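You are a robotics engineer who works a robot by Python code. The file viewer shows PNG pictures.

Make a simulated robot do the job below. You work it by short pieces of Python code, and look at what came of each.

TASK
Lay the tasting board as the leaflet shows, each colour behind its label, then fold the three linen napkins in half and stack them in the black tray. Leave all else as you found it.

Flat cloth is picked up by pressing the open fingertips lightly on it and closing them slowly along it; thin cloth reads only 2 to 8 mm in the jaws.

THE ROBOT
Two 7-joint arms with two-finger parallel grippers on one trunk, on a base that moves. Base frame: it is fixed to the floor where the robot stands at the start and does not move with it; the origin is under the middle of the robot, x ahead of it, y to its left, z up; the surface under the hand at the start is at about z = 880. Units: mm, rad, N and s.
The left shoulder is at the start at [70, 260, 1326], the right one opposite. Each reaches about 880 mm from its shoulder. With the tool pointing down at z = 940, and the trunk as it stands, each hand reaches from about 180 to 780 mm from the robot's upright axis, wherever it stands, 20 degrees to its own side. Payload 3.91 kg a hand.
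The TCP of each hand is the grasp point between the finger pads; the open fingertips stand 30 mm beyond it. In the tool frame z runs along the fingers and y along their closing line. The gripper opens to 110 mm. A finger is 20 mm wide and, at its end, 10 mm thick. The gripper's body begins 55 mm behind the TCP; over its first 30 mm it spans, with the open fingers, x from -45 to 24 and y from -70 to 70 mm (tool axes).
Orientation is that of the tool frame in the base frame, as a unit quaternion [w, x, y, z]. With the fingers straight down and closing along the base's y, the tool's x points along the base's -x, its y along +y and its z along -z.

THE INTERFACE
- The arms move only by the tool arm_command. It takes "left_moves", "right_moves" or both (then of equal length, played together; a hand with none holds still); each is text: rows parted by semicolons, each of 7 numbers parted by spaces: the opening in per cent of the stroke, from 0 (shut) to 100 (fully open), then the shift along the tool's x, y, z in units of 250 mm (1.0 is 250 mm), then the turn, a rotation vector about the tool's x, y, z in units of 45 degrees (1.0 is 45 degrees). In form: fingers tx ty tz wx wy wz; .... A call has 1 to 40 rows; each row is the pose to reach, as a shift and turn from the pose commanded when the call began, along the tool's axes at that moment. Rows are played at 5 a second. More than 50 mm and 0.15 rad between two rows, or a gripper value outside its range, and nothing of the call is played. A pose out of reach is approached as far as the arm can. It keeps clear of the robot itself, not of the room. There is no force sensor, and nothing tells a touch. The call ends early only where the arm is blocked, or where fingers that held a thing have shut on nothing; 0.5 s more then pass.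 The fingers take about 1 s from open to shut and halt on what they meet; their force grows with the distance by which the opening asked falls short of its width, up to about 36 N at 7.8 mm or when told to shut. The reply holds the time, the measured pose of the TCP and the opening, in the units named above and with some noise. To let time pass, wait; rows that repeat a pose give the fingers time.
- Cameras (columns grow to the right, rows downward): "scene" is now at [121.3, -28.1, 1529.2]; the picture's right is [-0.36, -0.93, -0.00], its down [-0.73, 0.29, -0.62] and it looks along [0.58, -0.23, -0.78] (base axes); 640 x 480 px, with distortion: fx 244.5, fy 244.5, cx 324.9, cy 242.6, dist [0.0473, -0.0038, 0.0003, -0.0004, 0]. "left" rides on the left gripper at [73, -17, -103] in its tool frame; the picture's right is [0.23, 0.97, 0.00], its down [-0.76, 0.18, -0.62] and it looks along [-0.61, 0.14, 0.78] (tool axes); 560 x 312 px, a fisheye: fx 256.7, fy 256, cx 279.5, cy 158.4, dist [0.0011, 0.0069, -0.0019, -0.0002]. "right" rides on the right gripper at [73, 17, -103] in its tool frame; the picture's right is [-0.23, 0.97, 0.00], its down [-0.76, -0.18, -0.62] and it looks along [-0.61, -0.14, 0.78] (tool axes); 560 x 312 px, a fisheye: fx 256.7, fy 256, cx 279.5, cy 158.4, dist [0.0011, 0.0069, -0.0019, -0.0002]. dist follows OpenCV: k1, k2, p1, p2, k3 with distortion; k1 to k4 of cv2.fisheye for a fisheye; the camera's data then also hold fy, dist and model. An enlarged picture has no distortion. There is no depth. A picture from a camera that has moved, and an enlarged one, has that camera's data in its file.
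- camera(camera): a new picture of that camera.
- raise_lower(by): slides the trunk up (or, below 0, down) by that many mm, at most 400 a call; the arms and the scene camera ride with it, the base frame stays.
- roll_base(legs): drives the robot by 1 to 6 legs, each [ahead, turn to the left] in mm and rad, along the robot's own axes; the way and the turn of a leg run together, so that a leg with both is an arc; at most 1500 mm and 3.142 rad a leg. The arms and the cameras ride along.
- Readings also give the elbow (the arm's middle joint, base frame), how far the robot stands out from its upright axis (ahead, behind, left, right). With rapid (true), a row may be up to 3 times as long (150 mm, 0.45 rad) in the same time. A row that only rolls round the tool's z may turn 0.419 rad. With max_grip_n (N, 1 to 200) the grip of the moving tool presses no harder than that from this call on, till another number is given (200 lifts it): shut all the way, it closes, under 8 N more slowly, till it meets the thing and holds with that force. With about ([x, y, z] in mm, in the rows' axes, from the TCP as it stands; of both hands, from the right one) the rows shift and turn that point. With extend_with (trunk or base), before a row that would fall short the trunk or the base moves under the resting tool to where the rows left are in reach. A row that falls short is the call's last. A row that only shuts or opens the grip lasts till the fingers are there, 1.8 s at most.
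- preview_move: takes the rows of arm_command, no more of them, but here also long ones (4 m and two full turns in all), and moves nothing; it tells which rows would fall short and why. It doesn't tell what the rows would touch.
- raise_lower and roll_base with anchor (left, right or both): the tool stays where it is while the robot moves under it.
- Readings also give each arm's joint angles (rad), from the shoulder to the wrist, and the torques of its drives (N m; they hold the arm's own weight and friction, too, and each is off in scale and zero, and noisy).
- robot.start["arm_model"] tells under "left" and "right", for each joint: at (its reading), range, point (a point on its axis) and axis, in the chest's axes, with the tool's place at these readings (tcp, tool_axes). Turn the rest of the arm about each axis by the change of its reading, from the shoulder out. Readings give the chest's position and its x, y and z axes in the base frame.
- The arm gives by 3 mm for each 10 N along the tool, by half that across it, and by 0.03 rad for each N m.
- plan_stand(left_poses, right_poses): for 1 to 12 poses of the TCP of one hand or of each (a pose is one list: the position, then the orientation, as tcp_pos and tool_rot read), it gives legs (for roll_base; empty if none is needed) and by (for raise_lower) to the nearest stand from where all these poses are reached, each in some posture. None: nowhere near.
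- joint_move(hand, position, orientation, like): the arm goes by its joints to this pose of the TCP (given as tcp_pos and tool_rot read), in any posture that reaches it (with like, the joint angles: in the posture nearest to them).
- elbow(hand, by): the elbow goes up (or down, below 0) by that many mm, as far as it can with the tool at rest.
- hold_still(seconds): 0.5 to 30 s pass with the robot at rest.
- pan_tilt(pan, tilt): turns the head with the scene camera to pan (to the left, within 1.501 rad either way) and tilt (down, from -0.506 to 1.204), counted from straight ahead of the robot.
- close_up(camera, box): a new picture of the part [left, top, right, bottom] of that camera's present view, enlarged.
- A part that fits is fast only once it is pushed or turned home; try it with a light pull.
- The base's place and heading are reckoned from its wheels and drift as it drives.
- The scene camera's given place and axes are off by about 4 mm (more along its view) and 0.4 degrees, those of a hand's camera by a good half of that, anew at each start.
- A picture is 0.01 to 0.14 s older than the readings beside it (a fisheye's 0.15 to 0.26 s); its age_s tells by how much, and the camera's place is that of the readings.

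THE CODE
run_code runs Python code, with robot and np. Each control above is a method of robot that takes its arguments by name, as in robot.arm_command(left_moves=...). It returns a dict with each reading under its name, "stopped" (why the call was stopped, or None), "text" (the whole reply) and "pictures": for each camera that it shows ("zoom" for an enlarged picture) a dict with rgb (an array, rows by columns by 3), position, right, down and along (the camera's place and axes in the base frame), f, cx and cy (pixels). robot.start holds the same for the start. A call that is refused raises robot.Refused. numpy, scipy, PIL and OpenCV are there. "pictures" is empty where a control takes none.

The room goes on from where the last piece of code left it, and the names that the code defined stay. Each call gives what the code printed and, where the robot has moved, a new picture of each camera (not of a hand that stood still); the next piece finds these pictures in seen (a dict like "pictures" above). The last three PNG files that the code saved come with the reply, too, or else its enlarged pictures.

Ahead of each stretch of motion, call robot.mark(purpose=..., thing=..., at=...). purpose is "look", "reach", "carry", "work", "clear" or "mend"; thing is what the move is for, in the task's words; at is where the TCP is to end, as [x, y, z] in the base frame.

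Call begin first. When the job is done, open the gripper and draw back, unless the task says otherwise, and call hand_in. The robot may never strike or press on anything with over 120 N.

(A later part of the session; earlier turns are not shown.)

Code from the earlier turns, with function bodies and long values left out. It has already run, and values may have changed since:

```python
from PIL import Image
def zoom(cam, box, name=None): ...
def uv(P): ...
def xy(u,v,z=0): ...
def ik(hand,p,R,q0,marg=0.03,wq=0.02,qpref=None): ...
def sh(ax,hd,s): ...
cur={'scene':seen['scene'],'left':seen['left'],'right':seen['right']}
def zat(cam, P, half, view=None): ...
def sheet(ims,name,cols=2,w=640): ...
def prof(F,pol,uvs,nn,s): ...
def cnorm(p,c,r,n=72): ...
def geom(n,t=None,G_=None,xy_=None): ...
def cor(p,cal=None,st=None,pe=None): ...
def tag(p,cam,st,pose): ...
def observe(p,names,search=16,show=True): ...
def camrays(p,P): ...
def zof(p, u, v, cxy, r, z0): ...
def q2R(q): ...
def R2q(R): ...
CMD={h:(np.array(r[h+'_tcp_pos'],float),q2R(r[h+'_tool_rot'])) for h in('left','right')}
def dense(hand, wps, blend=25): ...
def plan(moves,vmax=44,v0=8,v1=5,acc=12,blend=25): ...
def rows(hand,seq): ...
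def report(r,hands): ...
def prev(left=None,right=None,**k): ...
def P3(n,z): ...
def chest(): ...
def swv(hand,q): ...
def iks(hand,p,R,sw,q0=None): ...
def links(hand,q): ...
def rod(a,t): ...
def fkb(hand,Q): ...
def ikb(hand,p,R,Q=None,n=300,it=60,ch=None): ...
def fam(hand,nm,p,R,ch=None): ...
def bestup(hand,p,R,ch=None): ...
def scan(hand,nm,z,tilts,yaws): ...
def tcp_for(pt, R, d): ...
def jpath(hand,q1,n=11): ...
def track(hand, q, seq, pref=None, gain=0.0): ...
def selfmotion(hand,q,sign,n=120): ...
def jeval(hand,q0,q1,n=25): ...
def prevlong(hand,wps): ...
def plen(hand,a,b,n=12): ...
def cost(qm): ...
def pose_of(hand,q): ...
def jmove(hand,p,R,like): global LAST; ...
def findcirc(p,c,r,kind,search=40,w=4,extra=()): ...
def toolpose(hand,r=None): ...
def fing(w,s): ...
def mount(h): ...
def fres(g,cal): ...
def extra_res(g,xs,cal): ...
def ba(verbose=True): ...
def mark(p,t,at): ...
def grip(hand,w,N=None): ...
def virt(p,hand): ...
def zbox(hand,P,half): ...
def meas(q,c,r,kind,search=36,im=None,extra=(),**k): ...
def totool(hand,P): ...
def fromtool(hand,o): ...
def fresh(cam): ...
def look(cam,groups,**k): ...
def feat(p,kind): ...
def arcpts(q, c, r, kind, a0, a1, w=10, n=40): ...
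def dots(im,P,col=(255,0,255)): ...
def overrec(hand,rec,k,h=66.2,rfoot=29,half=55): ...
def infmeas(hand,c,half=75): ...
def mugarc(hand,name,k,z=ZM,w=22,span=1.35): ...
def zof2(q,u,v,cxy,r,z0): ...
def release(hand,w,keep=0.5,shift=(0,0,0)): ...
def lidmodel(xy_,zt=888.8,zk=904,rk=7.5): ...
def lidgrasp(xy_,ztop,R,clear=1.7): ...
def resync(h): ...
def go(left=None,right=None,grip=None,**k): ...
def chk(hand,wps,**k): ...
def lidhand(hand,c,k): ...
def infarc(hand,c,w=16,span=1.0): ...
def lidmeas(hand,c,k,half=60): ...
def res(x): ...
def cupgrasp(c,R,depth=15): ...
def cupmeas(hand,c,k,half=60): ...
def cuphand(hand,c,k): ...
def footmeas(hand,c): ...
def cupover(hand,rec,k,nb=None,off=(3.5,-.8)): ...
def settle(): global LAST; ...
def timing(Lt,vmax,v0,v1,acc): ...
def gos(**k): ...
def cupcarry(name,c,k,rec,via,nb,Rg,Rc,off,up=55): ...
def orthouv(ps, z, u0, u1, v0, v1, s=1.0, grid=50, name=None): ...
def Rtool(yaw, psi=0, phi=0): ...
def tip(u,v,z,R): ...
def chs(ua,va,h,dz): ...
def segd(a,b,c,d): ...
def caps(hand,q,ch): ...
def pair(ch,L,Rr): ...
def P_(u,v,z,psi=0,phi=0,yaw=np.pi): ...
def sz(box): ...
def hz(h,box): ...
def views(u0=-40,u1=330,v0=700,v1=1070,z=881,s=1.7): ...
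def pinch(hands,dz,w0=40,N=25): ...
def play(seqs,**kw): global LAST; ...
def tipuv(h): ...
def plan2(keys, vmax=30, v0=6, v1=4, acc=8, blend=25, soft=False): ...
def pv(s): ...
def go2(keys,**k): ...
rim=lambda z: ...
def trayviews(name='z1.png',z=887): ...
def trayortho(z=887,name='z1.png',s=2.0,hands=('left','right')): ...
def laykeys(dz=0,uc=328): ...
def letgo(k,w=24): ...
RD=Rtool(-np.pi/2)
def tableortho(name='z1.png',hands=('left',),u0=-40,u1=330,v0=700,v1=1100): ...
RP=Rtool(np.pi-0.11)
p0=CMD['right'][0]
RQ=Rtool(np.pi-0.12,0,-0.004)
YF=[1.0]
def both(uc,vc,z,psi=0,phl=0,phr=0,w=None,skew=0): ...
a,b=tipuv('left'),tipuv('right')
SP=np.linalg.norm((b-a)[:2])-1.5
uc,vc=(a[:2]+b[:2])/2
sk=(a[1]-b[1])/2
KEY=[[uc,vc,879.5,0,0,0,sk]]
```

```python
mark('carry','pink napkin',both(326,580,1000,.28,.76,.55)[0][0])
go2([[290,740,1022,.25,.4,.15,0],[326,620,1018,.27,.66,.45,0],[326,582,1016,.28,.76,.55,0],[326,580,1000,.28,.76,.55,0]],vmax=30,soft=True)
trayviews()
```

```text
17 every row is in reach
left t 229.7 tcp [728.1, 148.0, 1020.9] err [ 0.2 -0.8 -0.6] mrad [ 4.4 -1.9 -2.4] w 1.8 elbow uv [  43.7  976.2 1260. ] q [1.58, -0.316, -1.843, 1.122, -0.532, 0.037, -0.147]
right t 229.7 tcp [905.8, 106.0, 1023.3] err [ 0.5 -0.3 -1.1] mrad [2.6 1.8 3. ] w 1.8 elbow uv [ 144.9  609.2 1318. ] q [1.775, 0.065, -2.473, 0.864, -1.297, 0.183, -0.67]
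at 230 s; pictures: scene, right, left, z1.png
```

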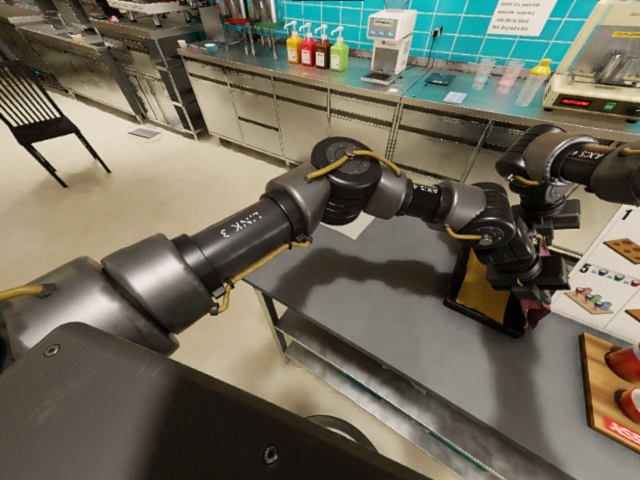

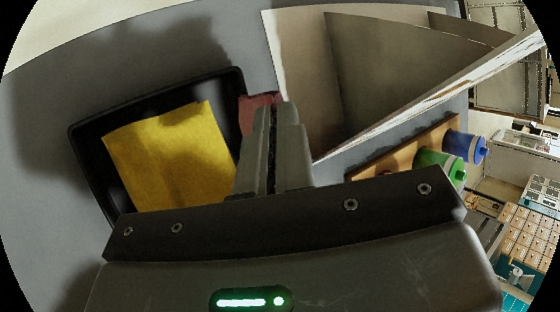

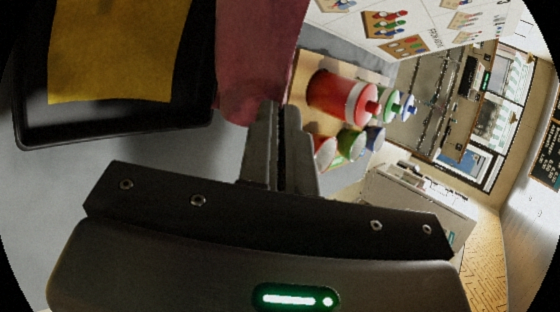

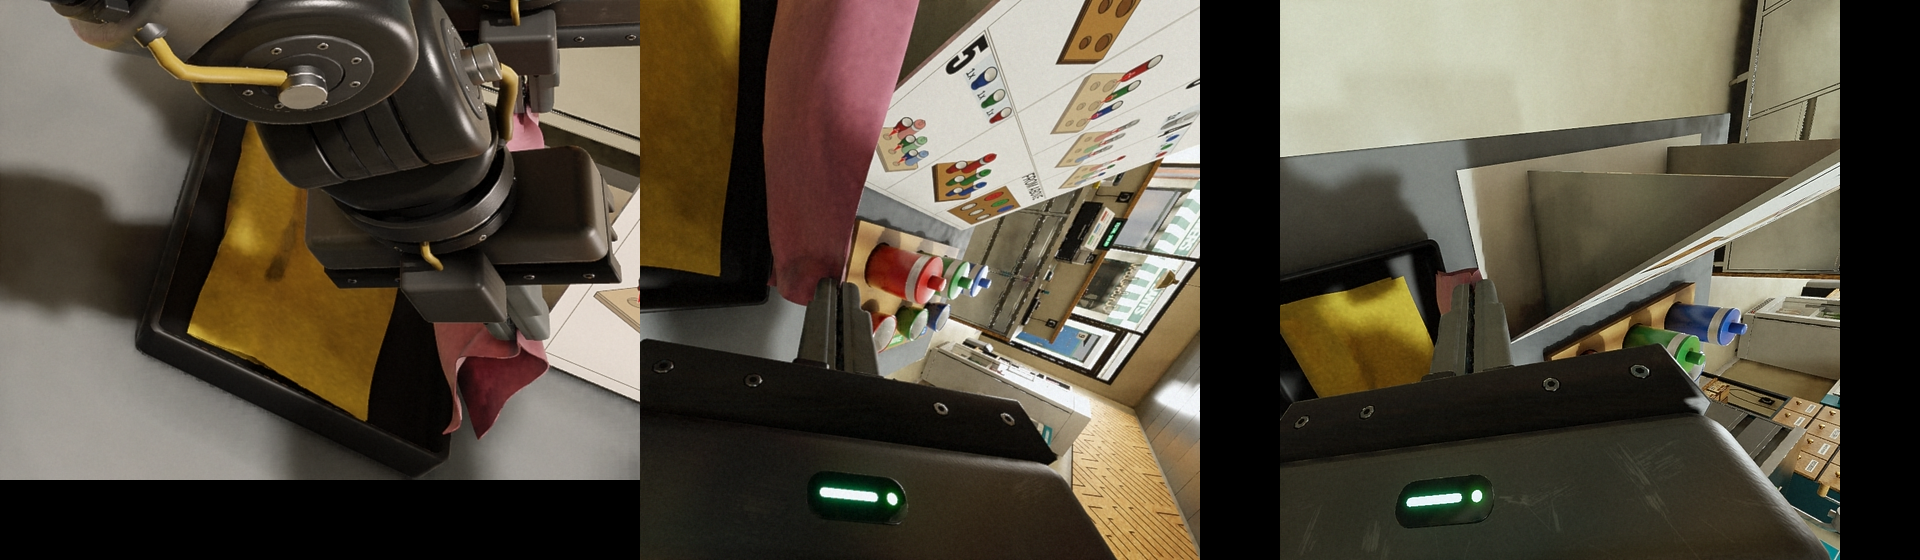

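```python
ks=laykeys(4,326); ks[-1]=[326,697,901,.25,.34,.14,0]
mark('work','pink napkin',both(*ks[-1][:6])[0][0])
go2(ks,vmax=13,v0=5,v1=3,acc=4,blend=12,soft=True)
trayortho(z=890)
```

```text
16 every row is in reach
left t 233.3 tcp [751.1, 253.0, 928.5] err [ 0.2 -0.2 -0.4] mrad [-2.6  2.3  3.2] w 1.8 elbow uv [  43.7  976.2 1261. ] q [1.597, -0.321, -2.059, 1.11, -0.735, 0.075, -0.187]
right t 233.3 tcp [928.3, 210.2, 928.8] err [ 0.1  0.3 -0.8] mrad [-2.5 -0.7  2.6] w 1.8 elbow uv [ 145.4  621.6 1246. ] q [1.562, 0.051, -2.164, 0.639, -1.129, 0.178, -0.689]
at 233 s; pictures: scene, right, left, t.png, z1.png
```

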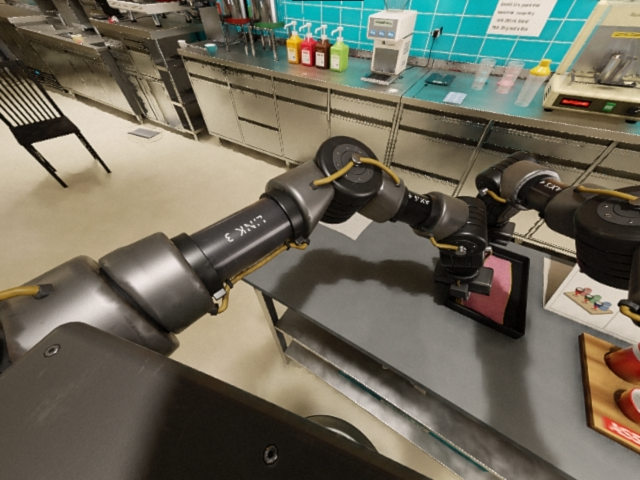

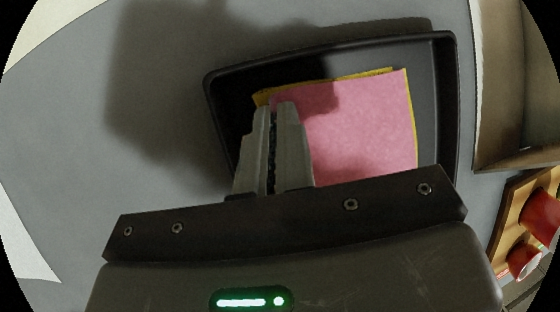

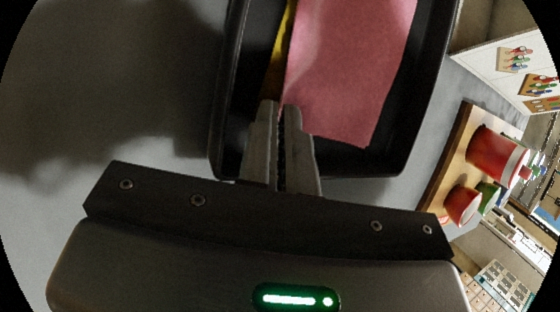

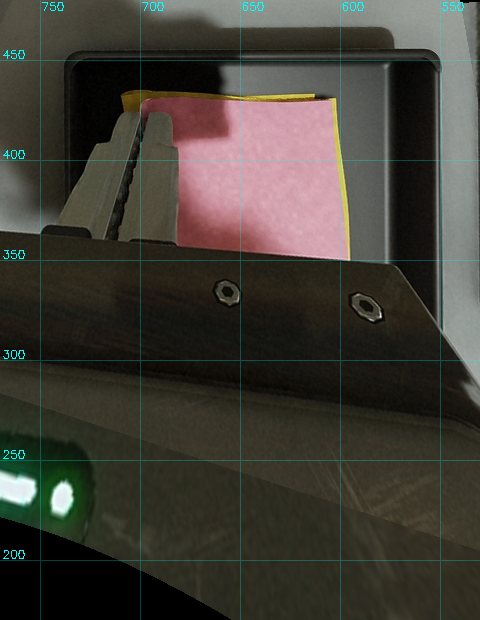

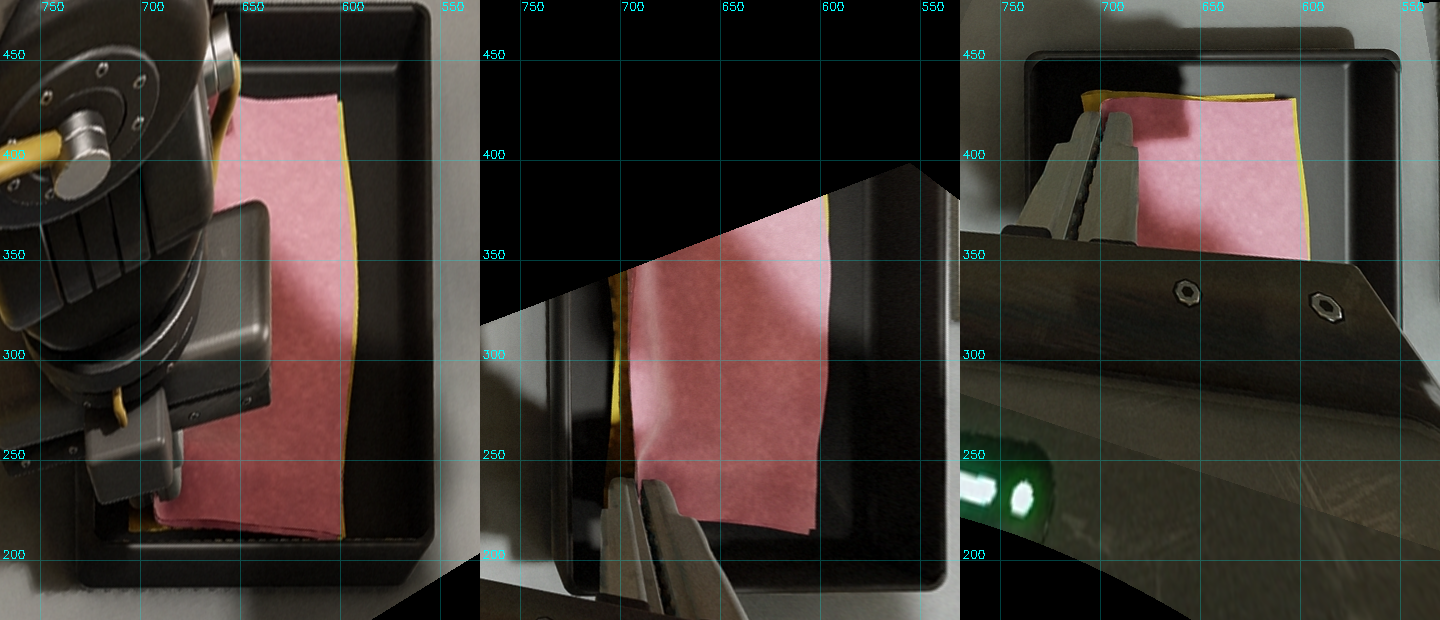

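```python
for psi in (0,.1,.15,.2,.25,.3):
    R=Rtool(np.pi,psi,0)
    print(psi,[round(float(bestup('left',tip(u,1138,z,R),R)[1]),2) for u,z in((308,925),(308,880),(180,880),(55,880),(55,905))])
for u,v in((140,1047),(140,900),(140,797)):
    print(u,v,round(float(bestup('left',tip(u,v,880,RD),RD)[1]),2))
fresh('scene'); ps=[cor(tag(cur['scene'],'scene',1,'new')),cor(tag(zat('scene',xy(390,1135,880),70),'scene',1,'new'))]; orthouv(ps,880,230,560,980,1300,s=2,name='z1.png')
```

```text
0 [-1.0, -1.0, 0.42, 0.4, 0.38]
0.1 [0.32, 0.28, 0.44, 0.42, 0.4]
0.15 [0.37, 0.42, 0.44, 0.44, 0.4]
0.2 [0.41, 0.46, 0.45, 0.4, 0.36]
0.25 [0.44, 0.5, 0.48, 0.37, 0.33]
0.3 [0.47, 0.54, 0.51, 0.34, 0.3]
140 1047 0.42
140 900 0.37
140 797 0.16
at 233 s; pictures: z1.png
```

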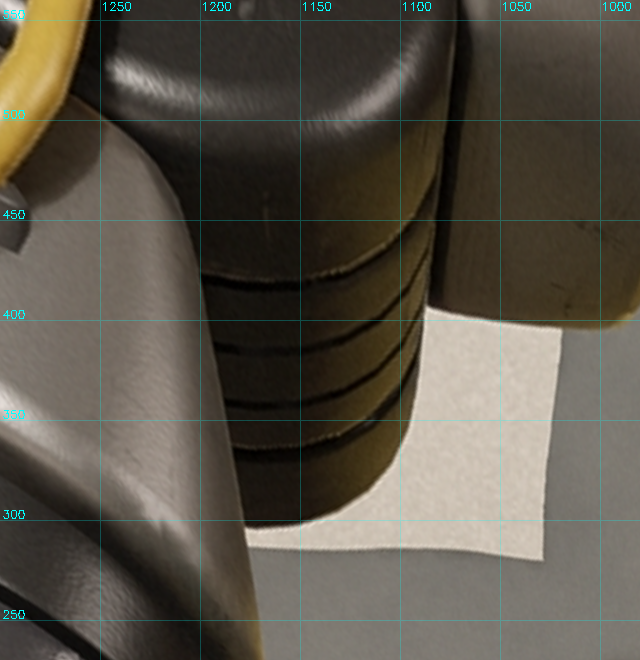

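```python
RW=Rtool(np.pi,.13,0)
mark('clear','pink napkin',both(321,722,971,.2,.29,.09)[1][0])
k2,k3=letgo(KEY[0])
mark('reach','white napkin',tip(303,1138,915,RW))
gos(left=[both(*k2,w=24)[0],both(*k3,w=30)[0],(tip(290,1060,965,RW),RW,104),(tip(303,1138,915,RW),RW,104)],right=[both(*k2,w=24)[1],both(*k3,w=30)[1]],vmax=44,v0=5,acc=6,blend=22)
trayortho(z=891,name='z2.png',hands=('right',))
tableortho('z1.png',('left',),230,560,980,1300)
```

```text
left t 234.1 tcp [751.4, 252.8, 928.1] err [ 0.5 -0.4 -0.8] mrad [-0.7  2.2  3.4] w 23.8 elbow uv [  43.7  976.2 1261. ] q [1.597, -0.323, -2.059, 1.108, -0.735, 0.077, -0.188]
right t 234.1 tcp [928.6, 209.9, 928.3] err [ 0.4 -0.  -1.3] mrad [-2.3  1.3  2.4] w 23.8 elbow uv [ 145.2  622.6 1245. ] q [1.56, 0.049, -2.166, 0.632, -1.129, 0.182, -0.691]
left t 238.4 tcp [910.8, 660.3, 944.5] err [ 0.4 -0.  -0. ] mrad [-4.9 -4.4 -0.5] w 103.9 elbow uv [  31.4 1164.8 1279. ] q [1.665, 0.173, -2.229, 0.869, -0.988, 0.4, -0.946]
right t 238.4 tcp [930.6, 235.3, 998.5] err [ 0.7  0.1 -1.4] mrad [-5.3 -3.8  0.8] w 29.8 elbow uv [ 135.1  660.3 1277. ] q [1.66, -0.059, -2.225, 0.492, -1.267, 0.372, -0.757]
at 238 s; pictures: scene, right, left, z2.png, t.png, z1.png
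```

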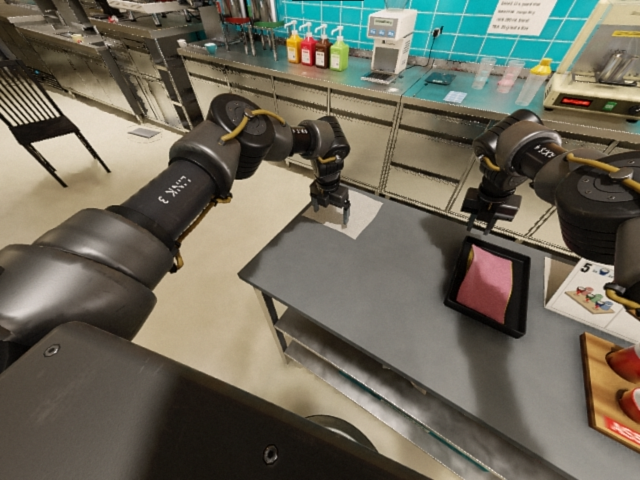

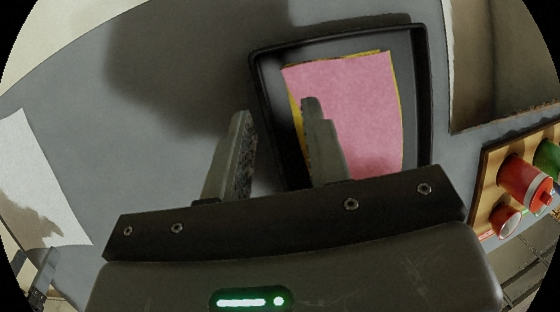

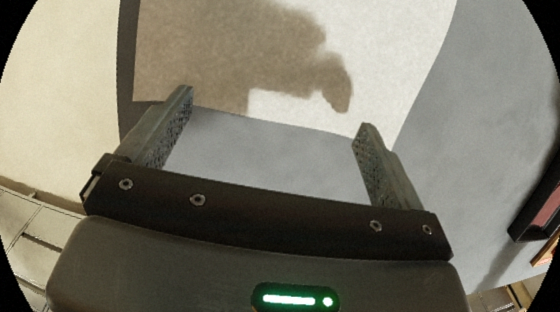

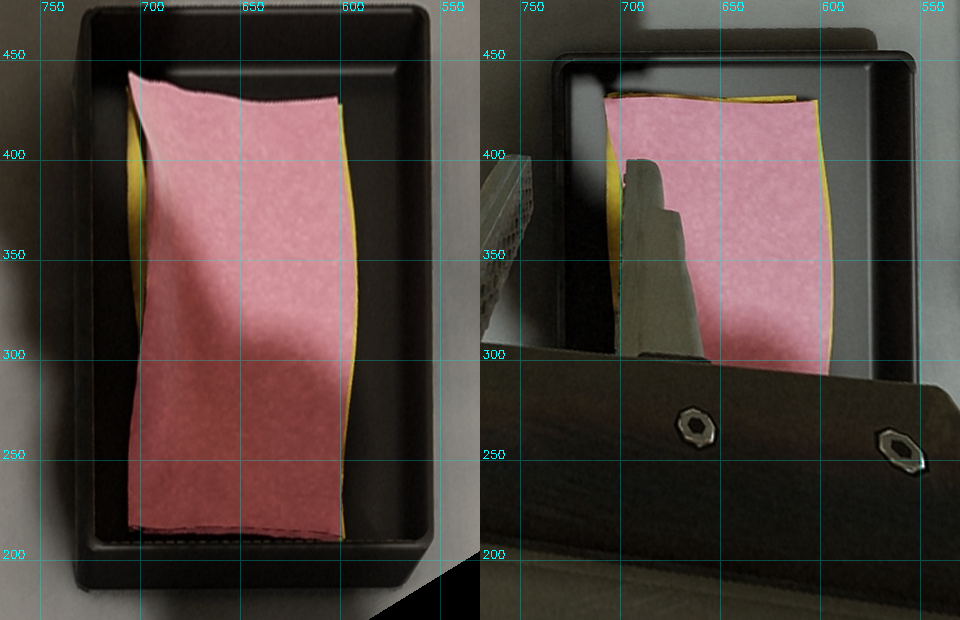

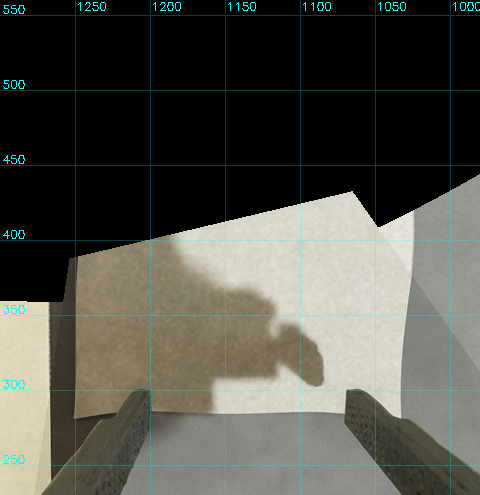

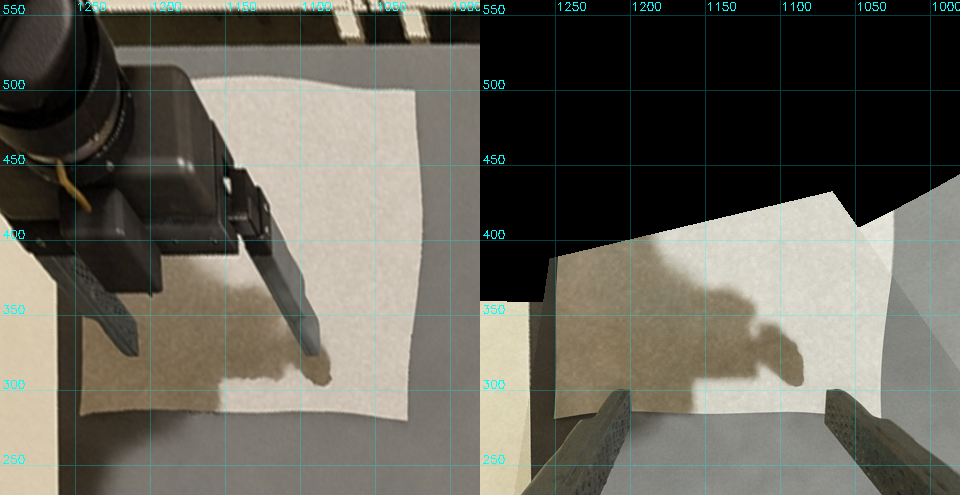

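```python
mark('reach','white napkin',tip(303,1137,879.7,RW))
go(left=[(tip(303,1137,879.7,RW),RW,104)],vmax=14,v0=6,v1=2,acc=3,blend=5)
```

```text
left t 239.9 tcp [910.4, 659.2, 913.9] err [ 0.2 -0.2  4.7] mrad [ 4.8 -7.4  0.2] w 104.0 elbow uv [  34.2 1156.2 1251. ] q [1.58, 0.152, -2.187, 0.782, -0.995, 0.351, -1.0]
at 240 s; pictures: scene, left
```

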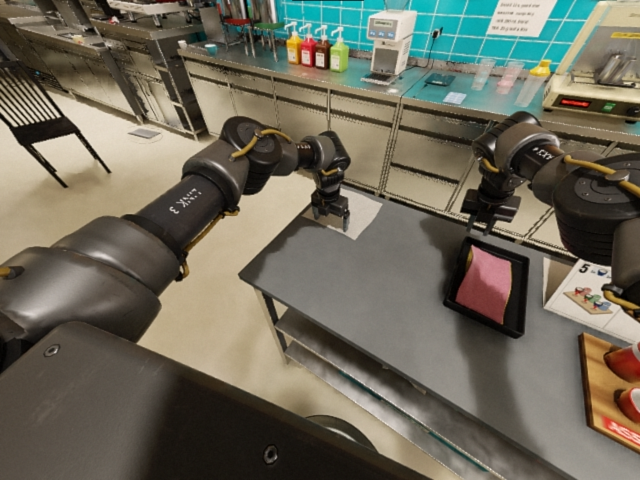

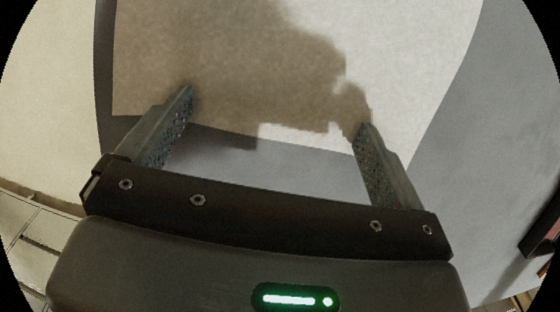

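```python
RW2=Rtool(np.pi,.13,-.005)
mark('carry','white napkin',tip(48,1137,880.5,RW2))
go(left=[(tip(285,1137,881,RW2),RW2,104),(tip(48,1137,880.5,RW2),RW2,104)],vmax=22,v0=4,v1=3,acc=5)
tableortho('z1.png',('left',),-40,330,950,1300)
```

```text
left t 243.1 tcp [663.6, 711.0, 912.8] err [ 2.9 -1.   2.8] mrad [ -2.2 -10.1  -3.9] w 103.9 elbow uv [ -75.  1329.3 1277. ] q [1.656, 0.703, -2.073, 2.089, -1.089, -0.286, -0.456]
at 243 s; pictures: scene, left, t.png, z1.png
```

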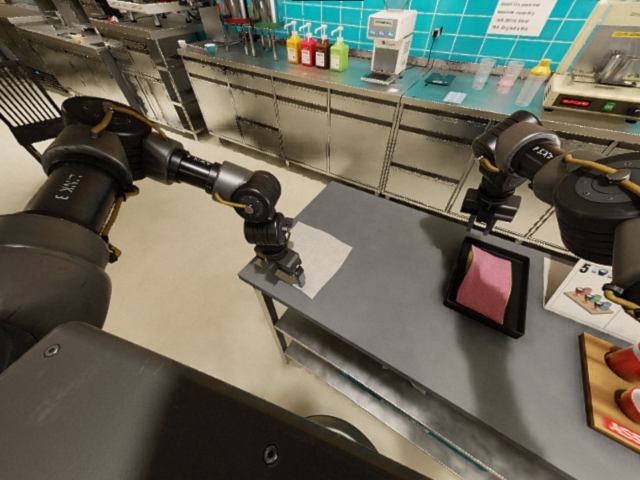

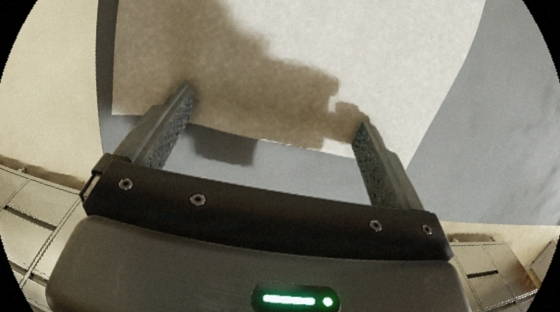

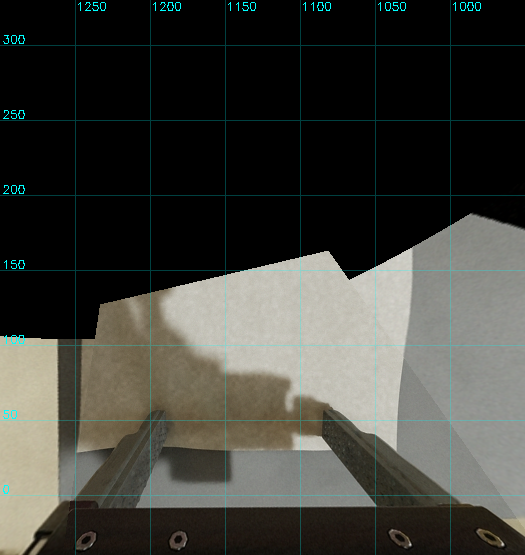

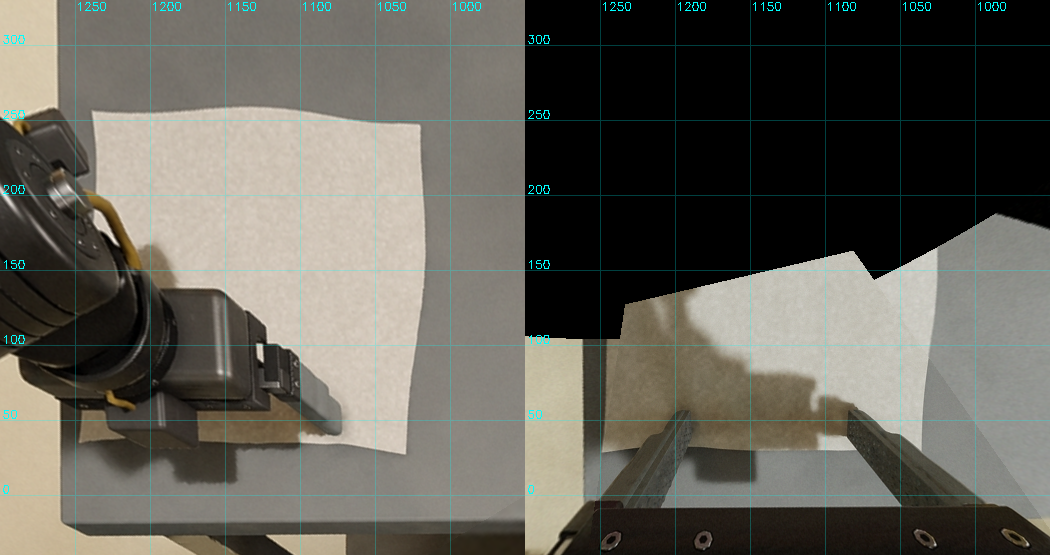

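```python
RE=Rtool(-np.pi/2,.004,0)
mark('reach','white napkin',tip(140,1038,879,RE))
go(left=[(tip(48,1137,904,RW2),RW2,104),(tip(140,1038,908,RE),RE,104),(tip(140,1038,879,RE),RE,104)],v1=2,acc=9,blend=11)
```

```text
left t 246.9 tcp [734.4, 595.4, 912.0] err [ 0.5 -0.1  3.2] mrad [ 2.8 -4.8 -1.1] w 103.9 elbow uv [  12.8 1214.  1266. ] q [1.607, 0.323, -1.969, 1.63, -1.183, 0.005, 1.098]
at 247 s; pictures: scene, left
```

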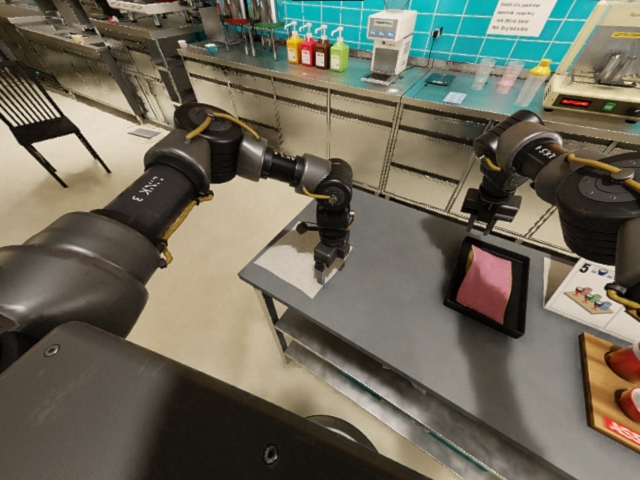

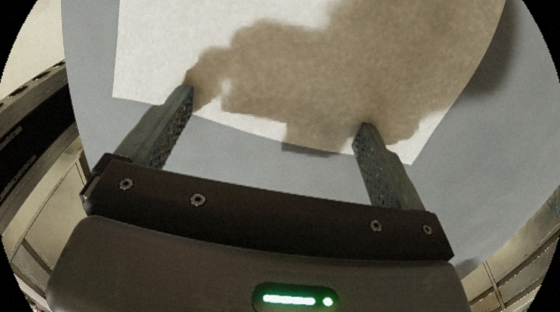

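```python
mark('carry','white napkin',tip(137,812,878.7,RE))
go(left=[(tip(137,812,878.7,RE),RE,104)],vmax=22,v0=4,v1=3,acc=5)
tableortho('z1.png',('left',),-40,330,700,1100)
```

```text
left t 250.1 tcp [685.4, 377.5, 911.9] err [1.3 2.5 3.4] mrad [ 4.  -6.4  0.5] w 103.9 elbow uv [  48.9 1019.2 1248. ] q [1.543, -0.204, -1.888, 1.325, -1.265, 0.038, 1.339]
at 250 s; pictures: scene, left, t.png, z1.png
```

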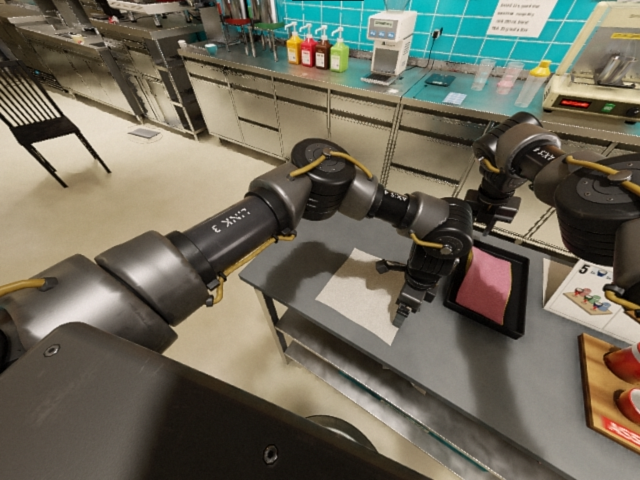

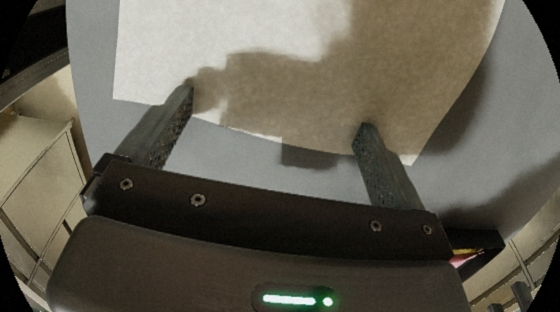

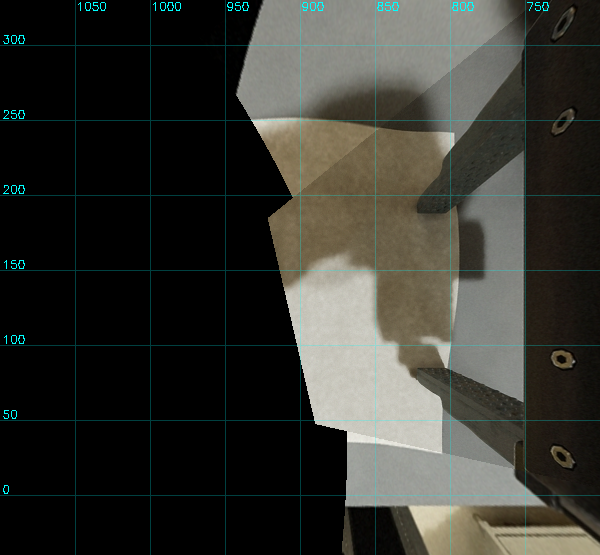

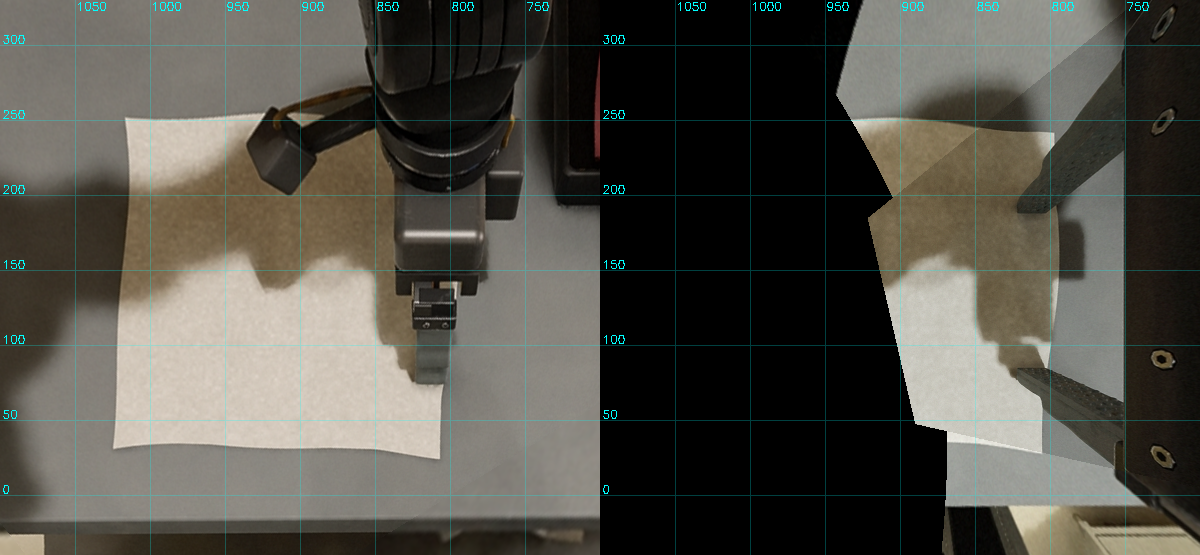

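```python
RP=Rtool(np.pi-0.04); RQ=Rtool(np.pi-0.04,0,-.004)
mark('reach','white napkin',tip(49,913,920,RP))
gos(left=[(tip(137,812,905,RE),RE,104),(tip(49,913,920,RP),RP,40)],right=[(tip(330,810,965,RQ),RQ,40),(tip(237,904,920,RQ),RQ,40)],blend=14)
sheet(views(),'z1.png',w=700)
```

```text
left t 253.9 tcp [619.4, 492.1, 949.2] err [ 0.3  0.1 -0.6] mrad [ 5.5 -4.7  4.2] w 40.9 elbow uv [  38.4 1117.2 1329. ] q [1.778, 0.052, -2.047, 1.988, -1.07, 0.007, 0.079]
right t 253.9 tcp [801.7, 444.4, 949.3] err [ 0.6  0.2 -0.5] mrad [ 0.1  0.3 -2. ] w 39.8 elbow uv [ 117.8  703.7 1271. ] q [1.618, -0.169, -1.957, 0.927, -1.274, 0.271, -0.199]
at 254 s; pictures: scene, right, left, t.png, z1.png
```

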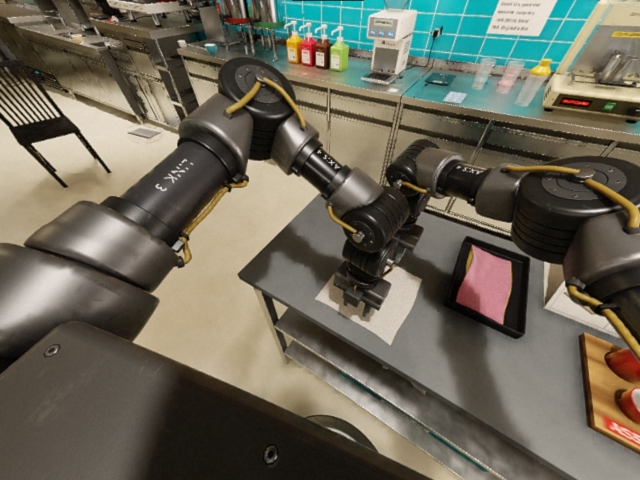

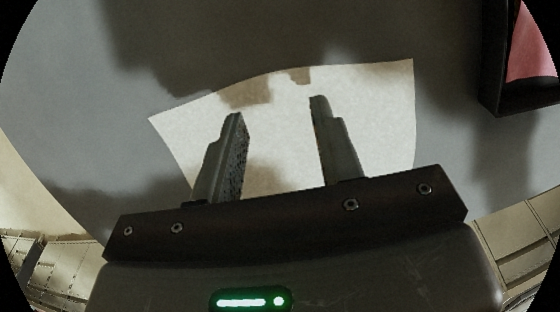

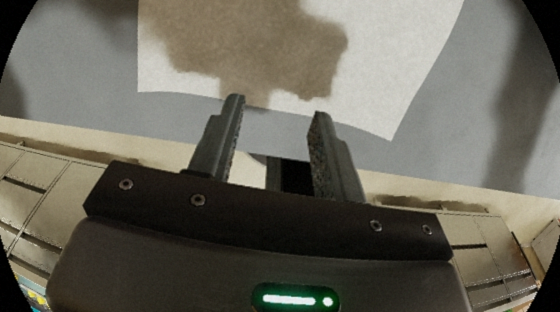

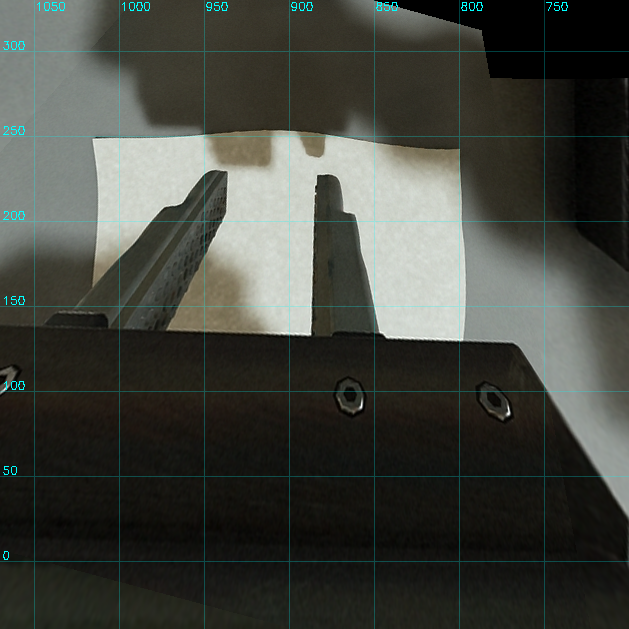

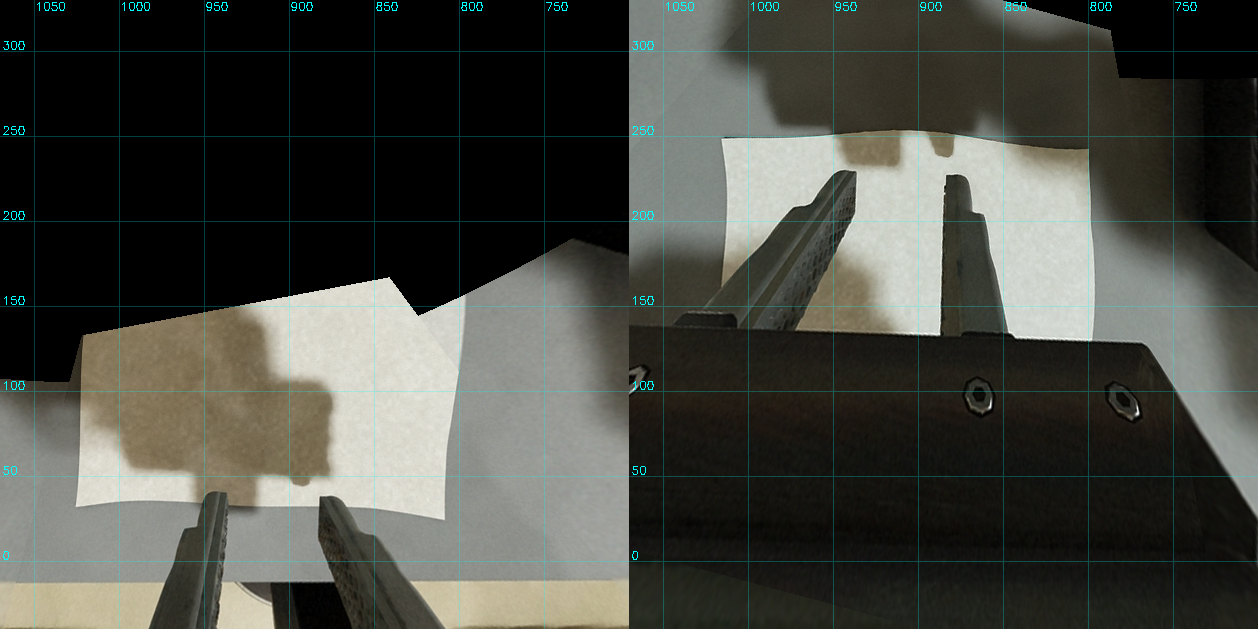

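```python
mark('reach','white napkin',tip(49,913.5,879.5,RP))
go(left=[(tip(49,913.5,879.5,RP),RP,40)],right=[(tip(236.5,904,878.7,RQ),RQ,40)],vmax=14,v0=6,v1=2,acc=3,blend=5)
e=[toolpose(h)[0][2]-CMD[h][0][2] for h in('left','right')]; print(e)
if all(1.2<x<4.5 for x in e):
    mark('work','white napkin',CMD['left'][0])
    play({h:[(CMD[h][0],CMD[h][1],0)] for h in('left','right')},max_grip_n=7.5)
    play({h:[(CMD[h][0],CMD[h][1],0)] for h in('left','right')},max_grip_n=30)
sheet([zoom('right',[230,60,340,130])['rgb'],zoom('left',[230,0,380,150])['rgb']],'z2.png',w=800)
tableortho('z1.png',('left','right'),-40,330,700,1100)
```

```text
left t 255.4 tcp [619.5, 492.6, 911.7] err [0.3 0.1 2.4] mrad [ 1.2 -6.2 -2. ] w 40.9 elbow uv [  43.1 1114.1 1297. ] q [1.695, 0.042, -2.093, 1.934, -1.049, -0.063, 0.026]
right t 255.4 tcp [800.9, 444.2, 910.9] err [ 0.3 -0.1  2.4] mrad [-2.4 -3.4 -0. ] w 39.8 elbow uv [ 114.4  710.1 1244. ] q [1.546, -0.19, -1.997, 0.866, -1.225, 0.248, -0.222]
[np.float64(2.400000000000091), np.float64(2.4002383996820527)]
left t 258.6 tcp [618.9, 492.8, 911.7] err [-0.3  0.3  2.4] mrad [-3.  -7.7 -0. ] w 10.1 elbow uv [  43.1 1114.1 1300. ] q [1.705, 0.04, -2.103, 1.941, -1.031, -0.063, 0.037]
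right t 258.6 tcp [800.4, 445.4, 910.9] err [-0.2  1.1  2.4] mrad [-0.7 -5.6 -0. ] w 2.0 elbow uv [ 114.6  709.1 1243. ] q [1.548, -0.187, -1.99, 0.874, -1.225, 0.241, -0.216]
left t 259.8 tcp [619.1, 492.6, 911.7] err [-0.1  0.1  2.4] mrad [-2.5 -3.7 -0. ] w 8.1 elbow uv [  43.1 1114.1 1299. ] q [1.705, 0.042, -2.101, 1.939, -1.031, -0.058, 0.033]
right t 259.8 tcp [800.4, 445.3, 910.9] err [-0.2  1.   2.4] mrad [ 1.3 -5.9 -0. ] w 2.0 elbow uv [ 114.6  709.1 1243. ] q [1.548, -0.187, -1.99, 0.874, -1.223, 0.241, -0.216]
at 260 s; pictures: scene, right, left, z2.png, t.png, z1.png
```

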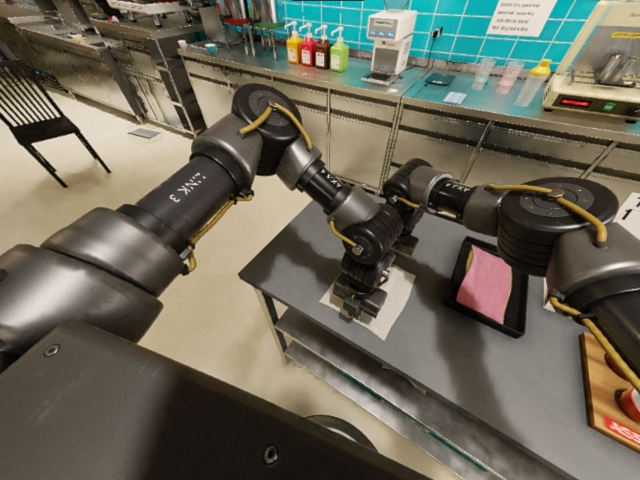

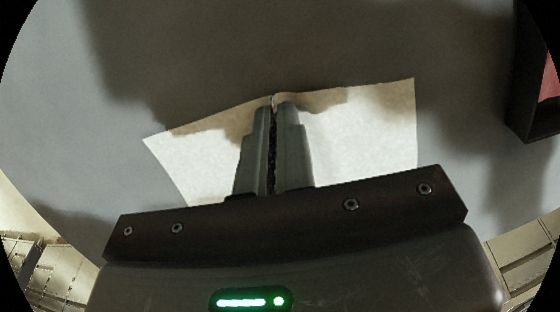

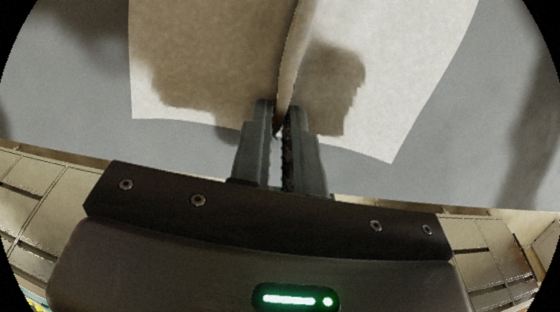

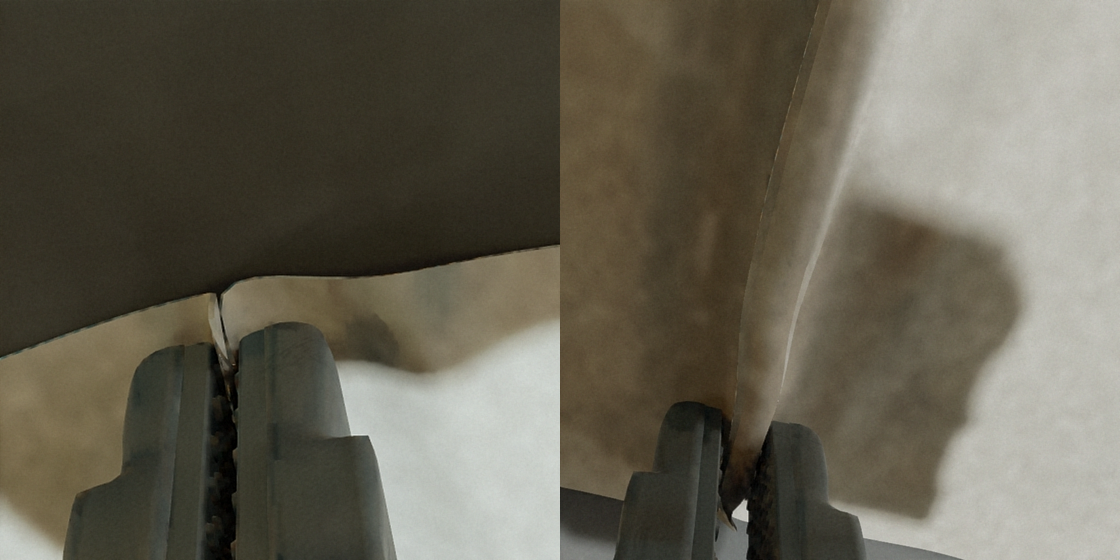

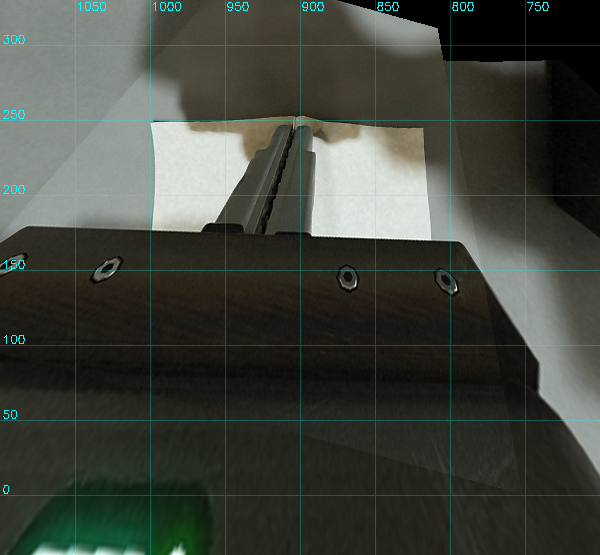

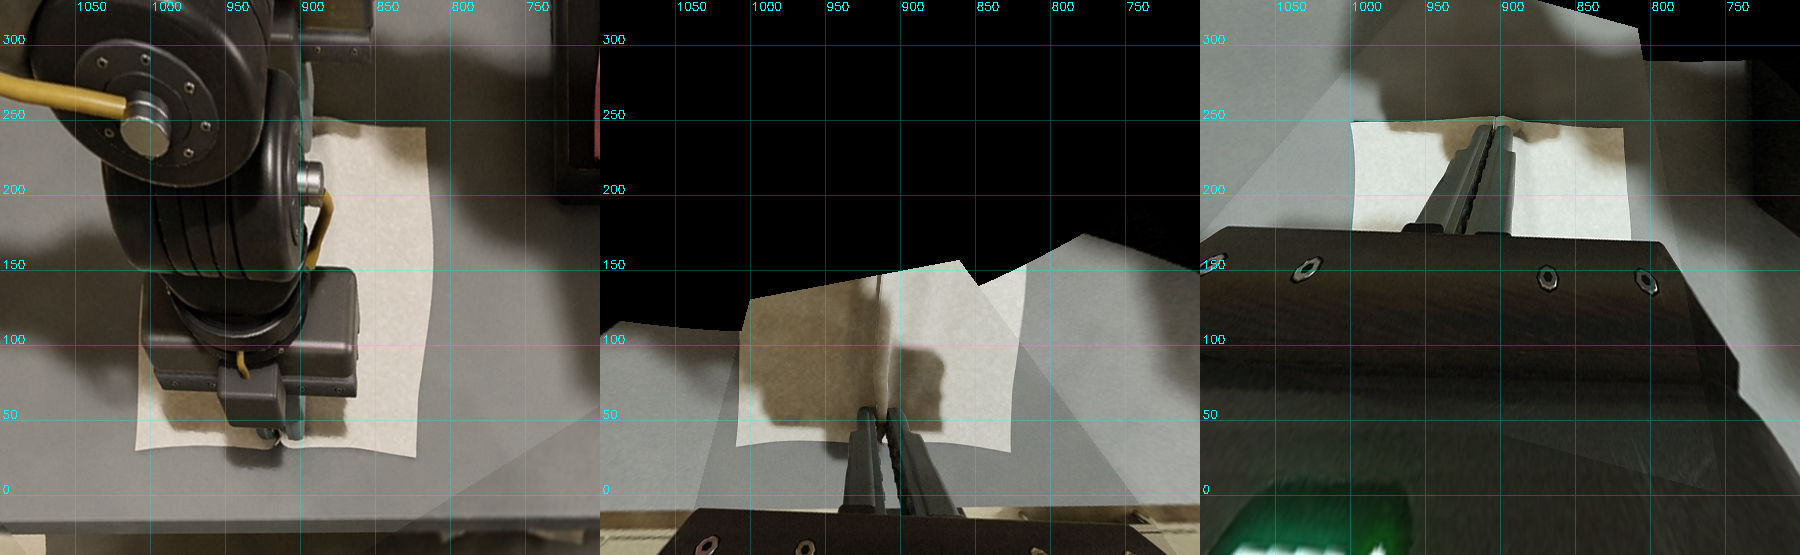

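```python
a,b=tipuv('left'),tipuv('right'); SP=np.linalg.norm((b-a)[:2])-1.5; uc,vc=(a[:2]+b[:2])/2; sk=(a[1]-b[1])/2
YF[0]=0.04/np.arcsin(2*sk/SP); KEY=[[uc,vc,879,0,0,0,sk]]; print(SP,KEY,YF)
mark('work','white napkin',both(uc+20,vc-10,1010,.08,.05,0)[0][0])
go2([[uc,vc,970,0,0,0,sk],[uc+20,vc-10,1010,.08,.05,0,0]],vmax=18)
Image.fromarray(zat('scene',xy(uc+20,vc-10,950),70,view=fresh('scene'))['rgb']).save('z1.png')
```

```text
186.24051241008158 [[np.float64(142.74999999999994), np.float64(908.7499999999999), 879, 0, 0, 0, np.float64(4.75)]] [np.float64(0.7838302654671603)]
9 every row is in reach
left t 262.1 tcp [634.4, 475.3, 1040.0] err [ 0.1 -0.5 -0.4] mrad [ 3.9 -2.1 -1.6] w 7.8 elbow uv [  18.6 1128.3 1395. ] q [1.948, 0.098, -1.915, 2.042, -1.101, 0.113, 0.154]
right t 262.1 tcp [817.1, 436.0, 1039.2] err [ 0.9  0.3 -0.5] mrad [-4.1 -2.   4. ] w 2.0 elbow uv [ 112.6  694.4 1348. ] q [1.834, -0.15, -2.03, 1.056, -1.246, 0.387, -0.145]
at 262 s; pictures: scene, right, left, z1.png
```

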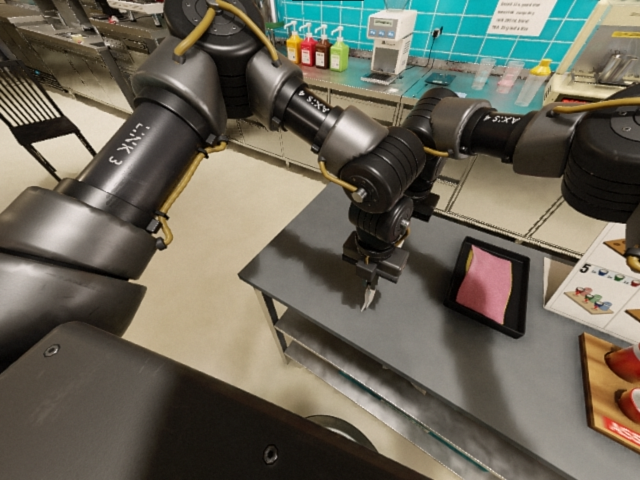

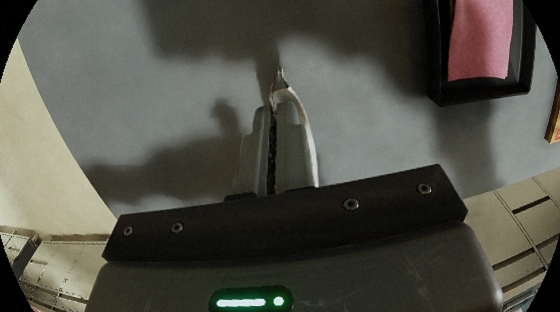

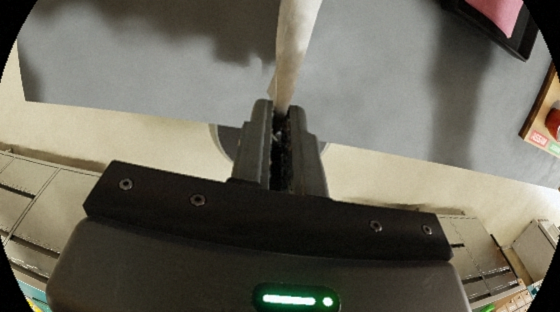

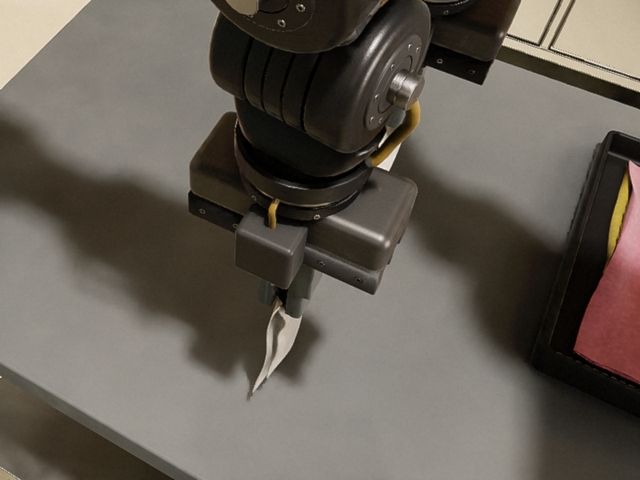

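```python
mark('carry','white napkin',both(326,580,997,.28,.76,.55)[0][0])
go2([[290,740,1022,.25,.4,.15,0],[326,620,1018,.27,.66,.45,0],[326,582,1015,.28,.76,.55,0],[326,580,997,.28,.76,.55,0]],vmax=30)
trayviews()
```

```text
16 every row is in reach
left t 266.2 tcp [726.6, 149.2, 1017.2] err [ 0.6  0.  -1.3] mrad [-0.9 -0.8  5.2] w 7.7 elbow uv [  44.3  978.4 1256. ] q [1.569, -0.309, -1.836, 1.134, -0.532, 0.016, -0.148]
right t 266.2 tcp [907.5, 106.2, 1020.8] err [ 0.3  0.3 -0.6] mrad [-2.9 -0.3 -5.4] w 2.0 elbow uv [ 144.4  616.3 1316. ] q [1.775, 0.045, -2.524, 0.853, -1.272, 0.222, -0.649]
at 267 s; pictures: scene, right, left, z1.png
```

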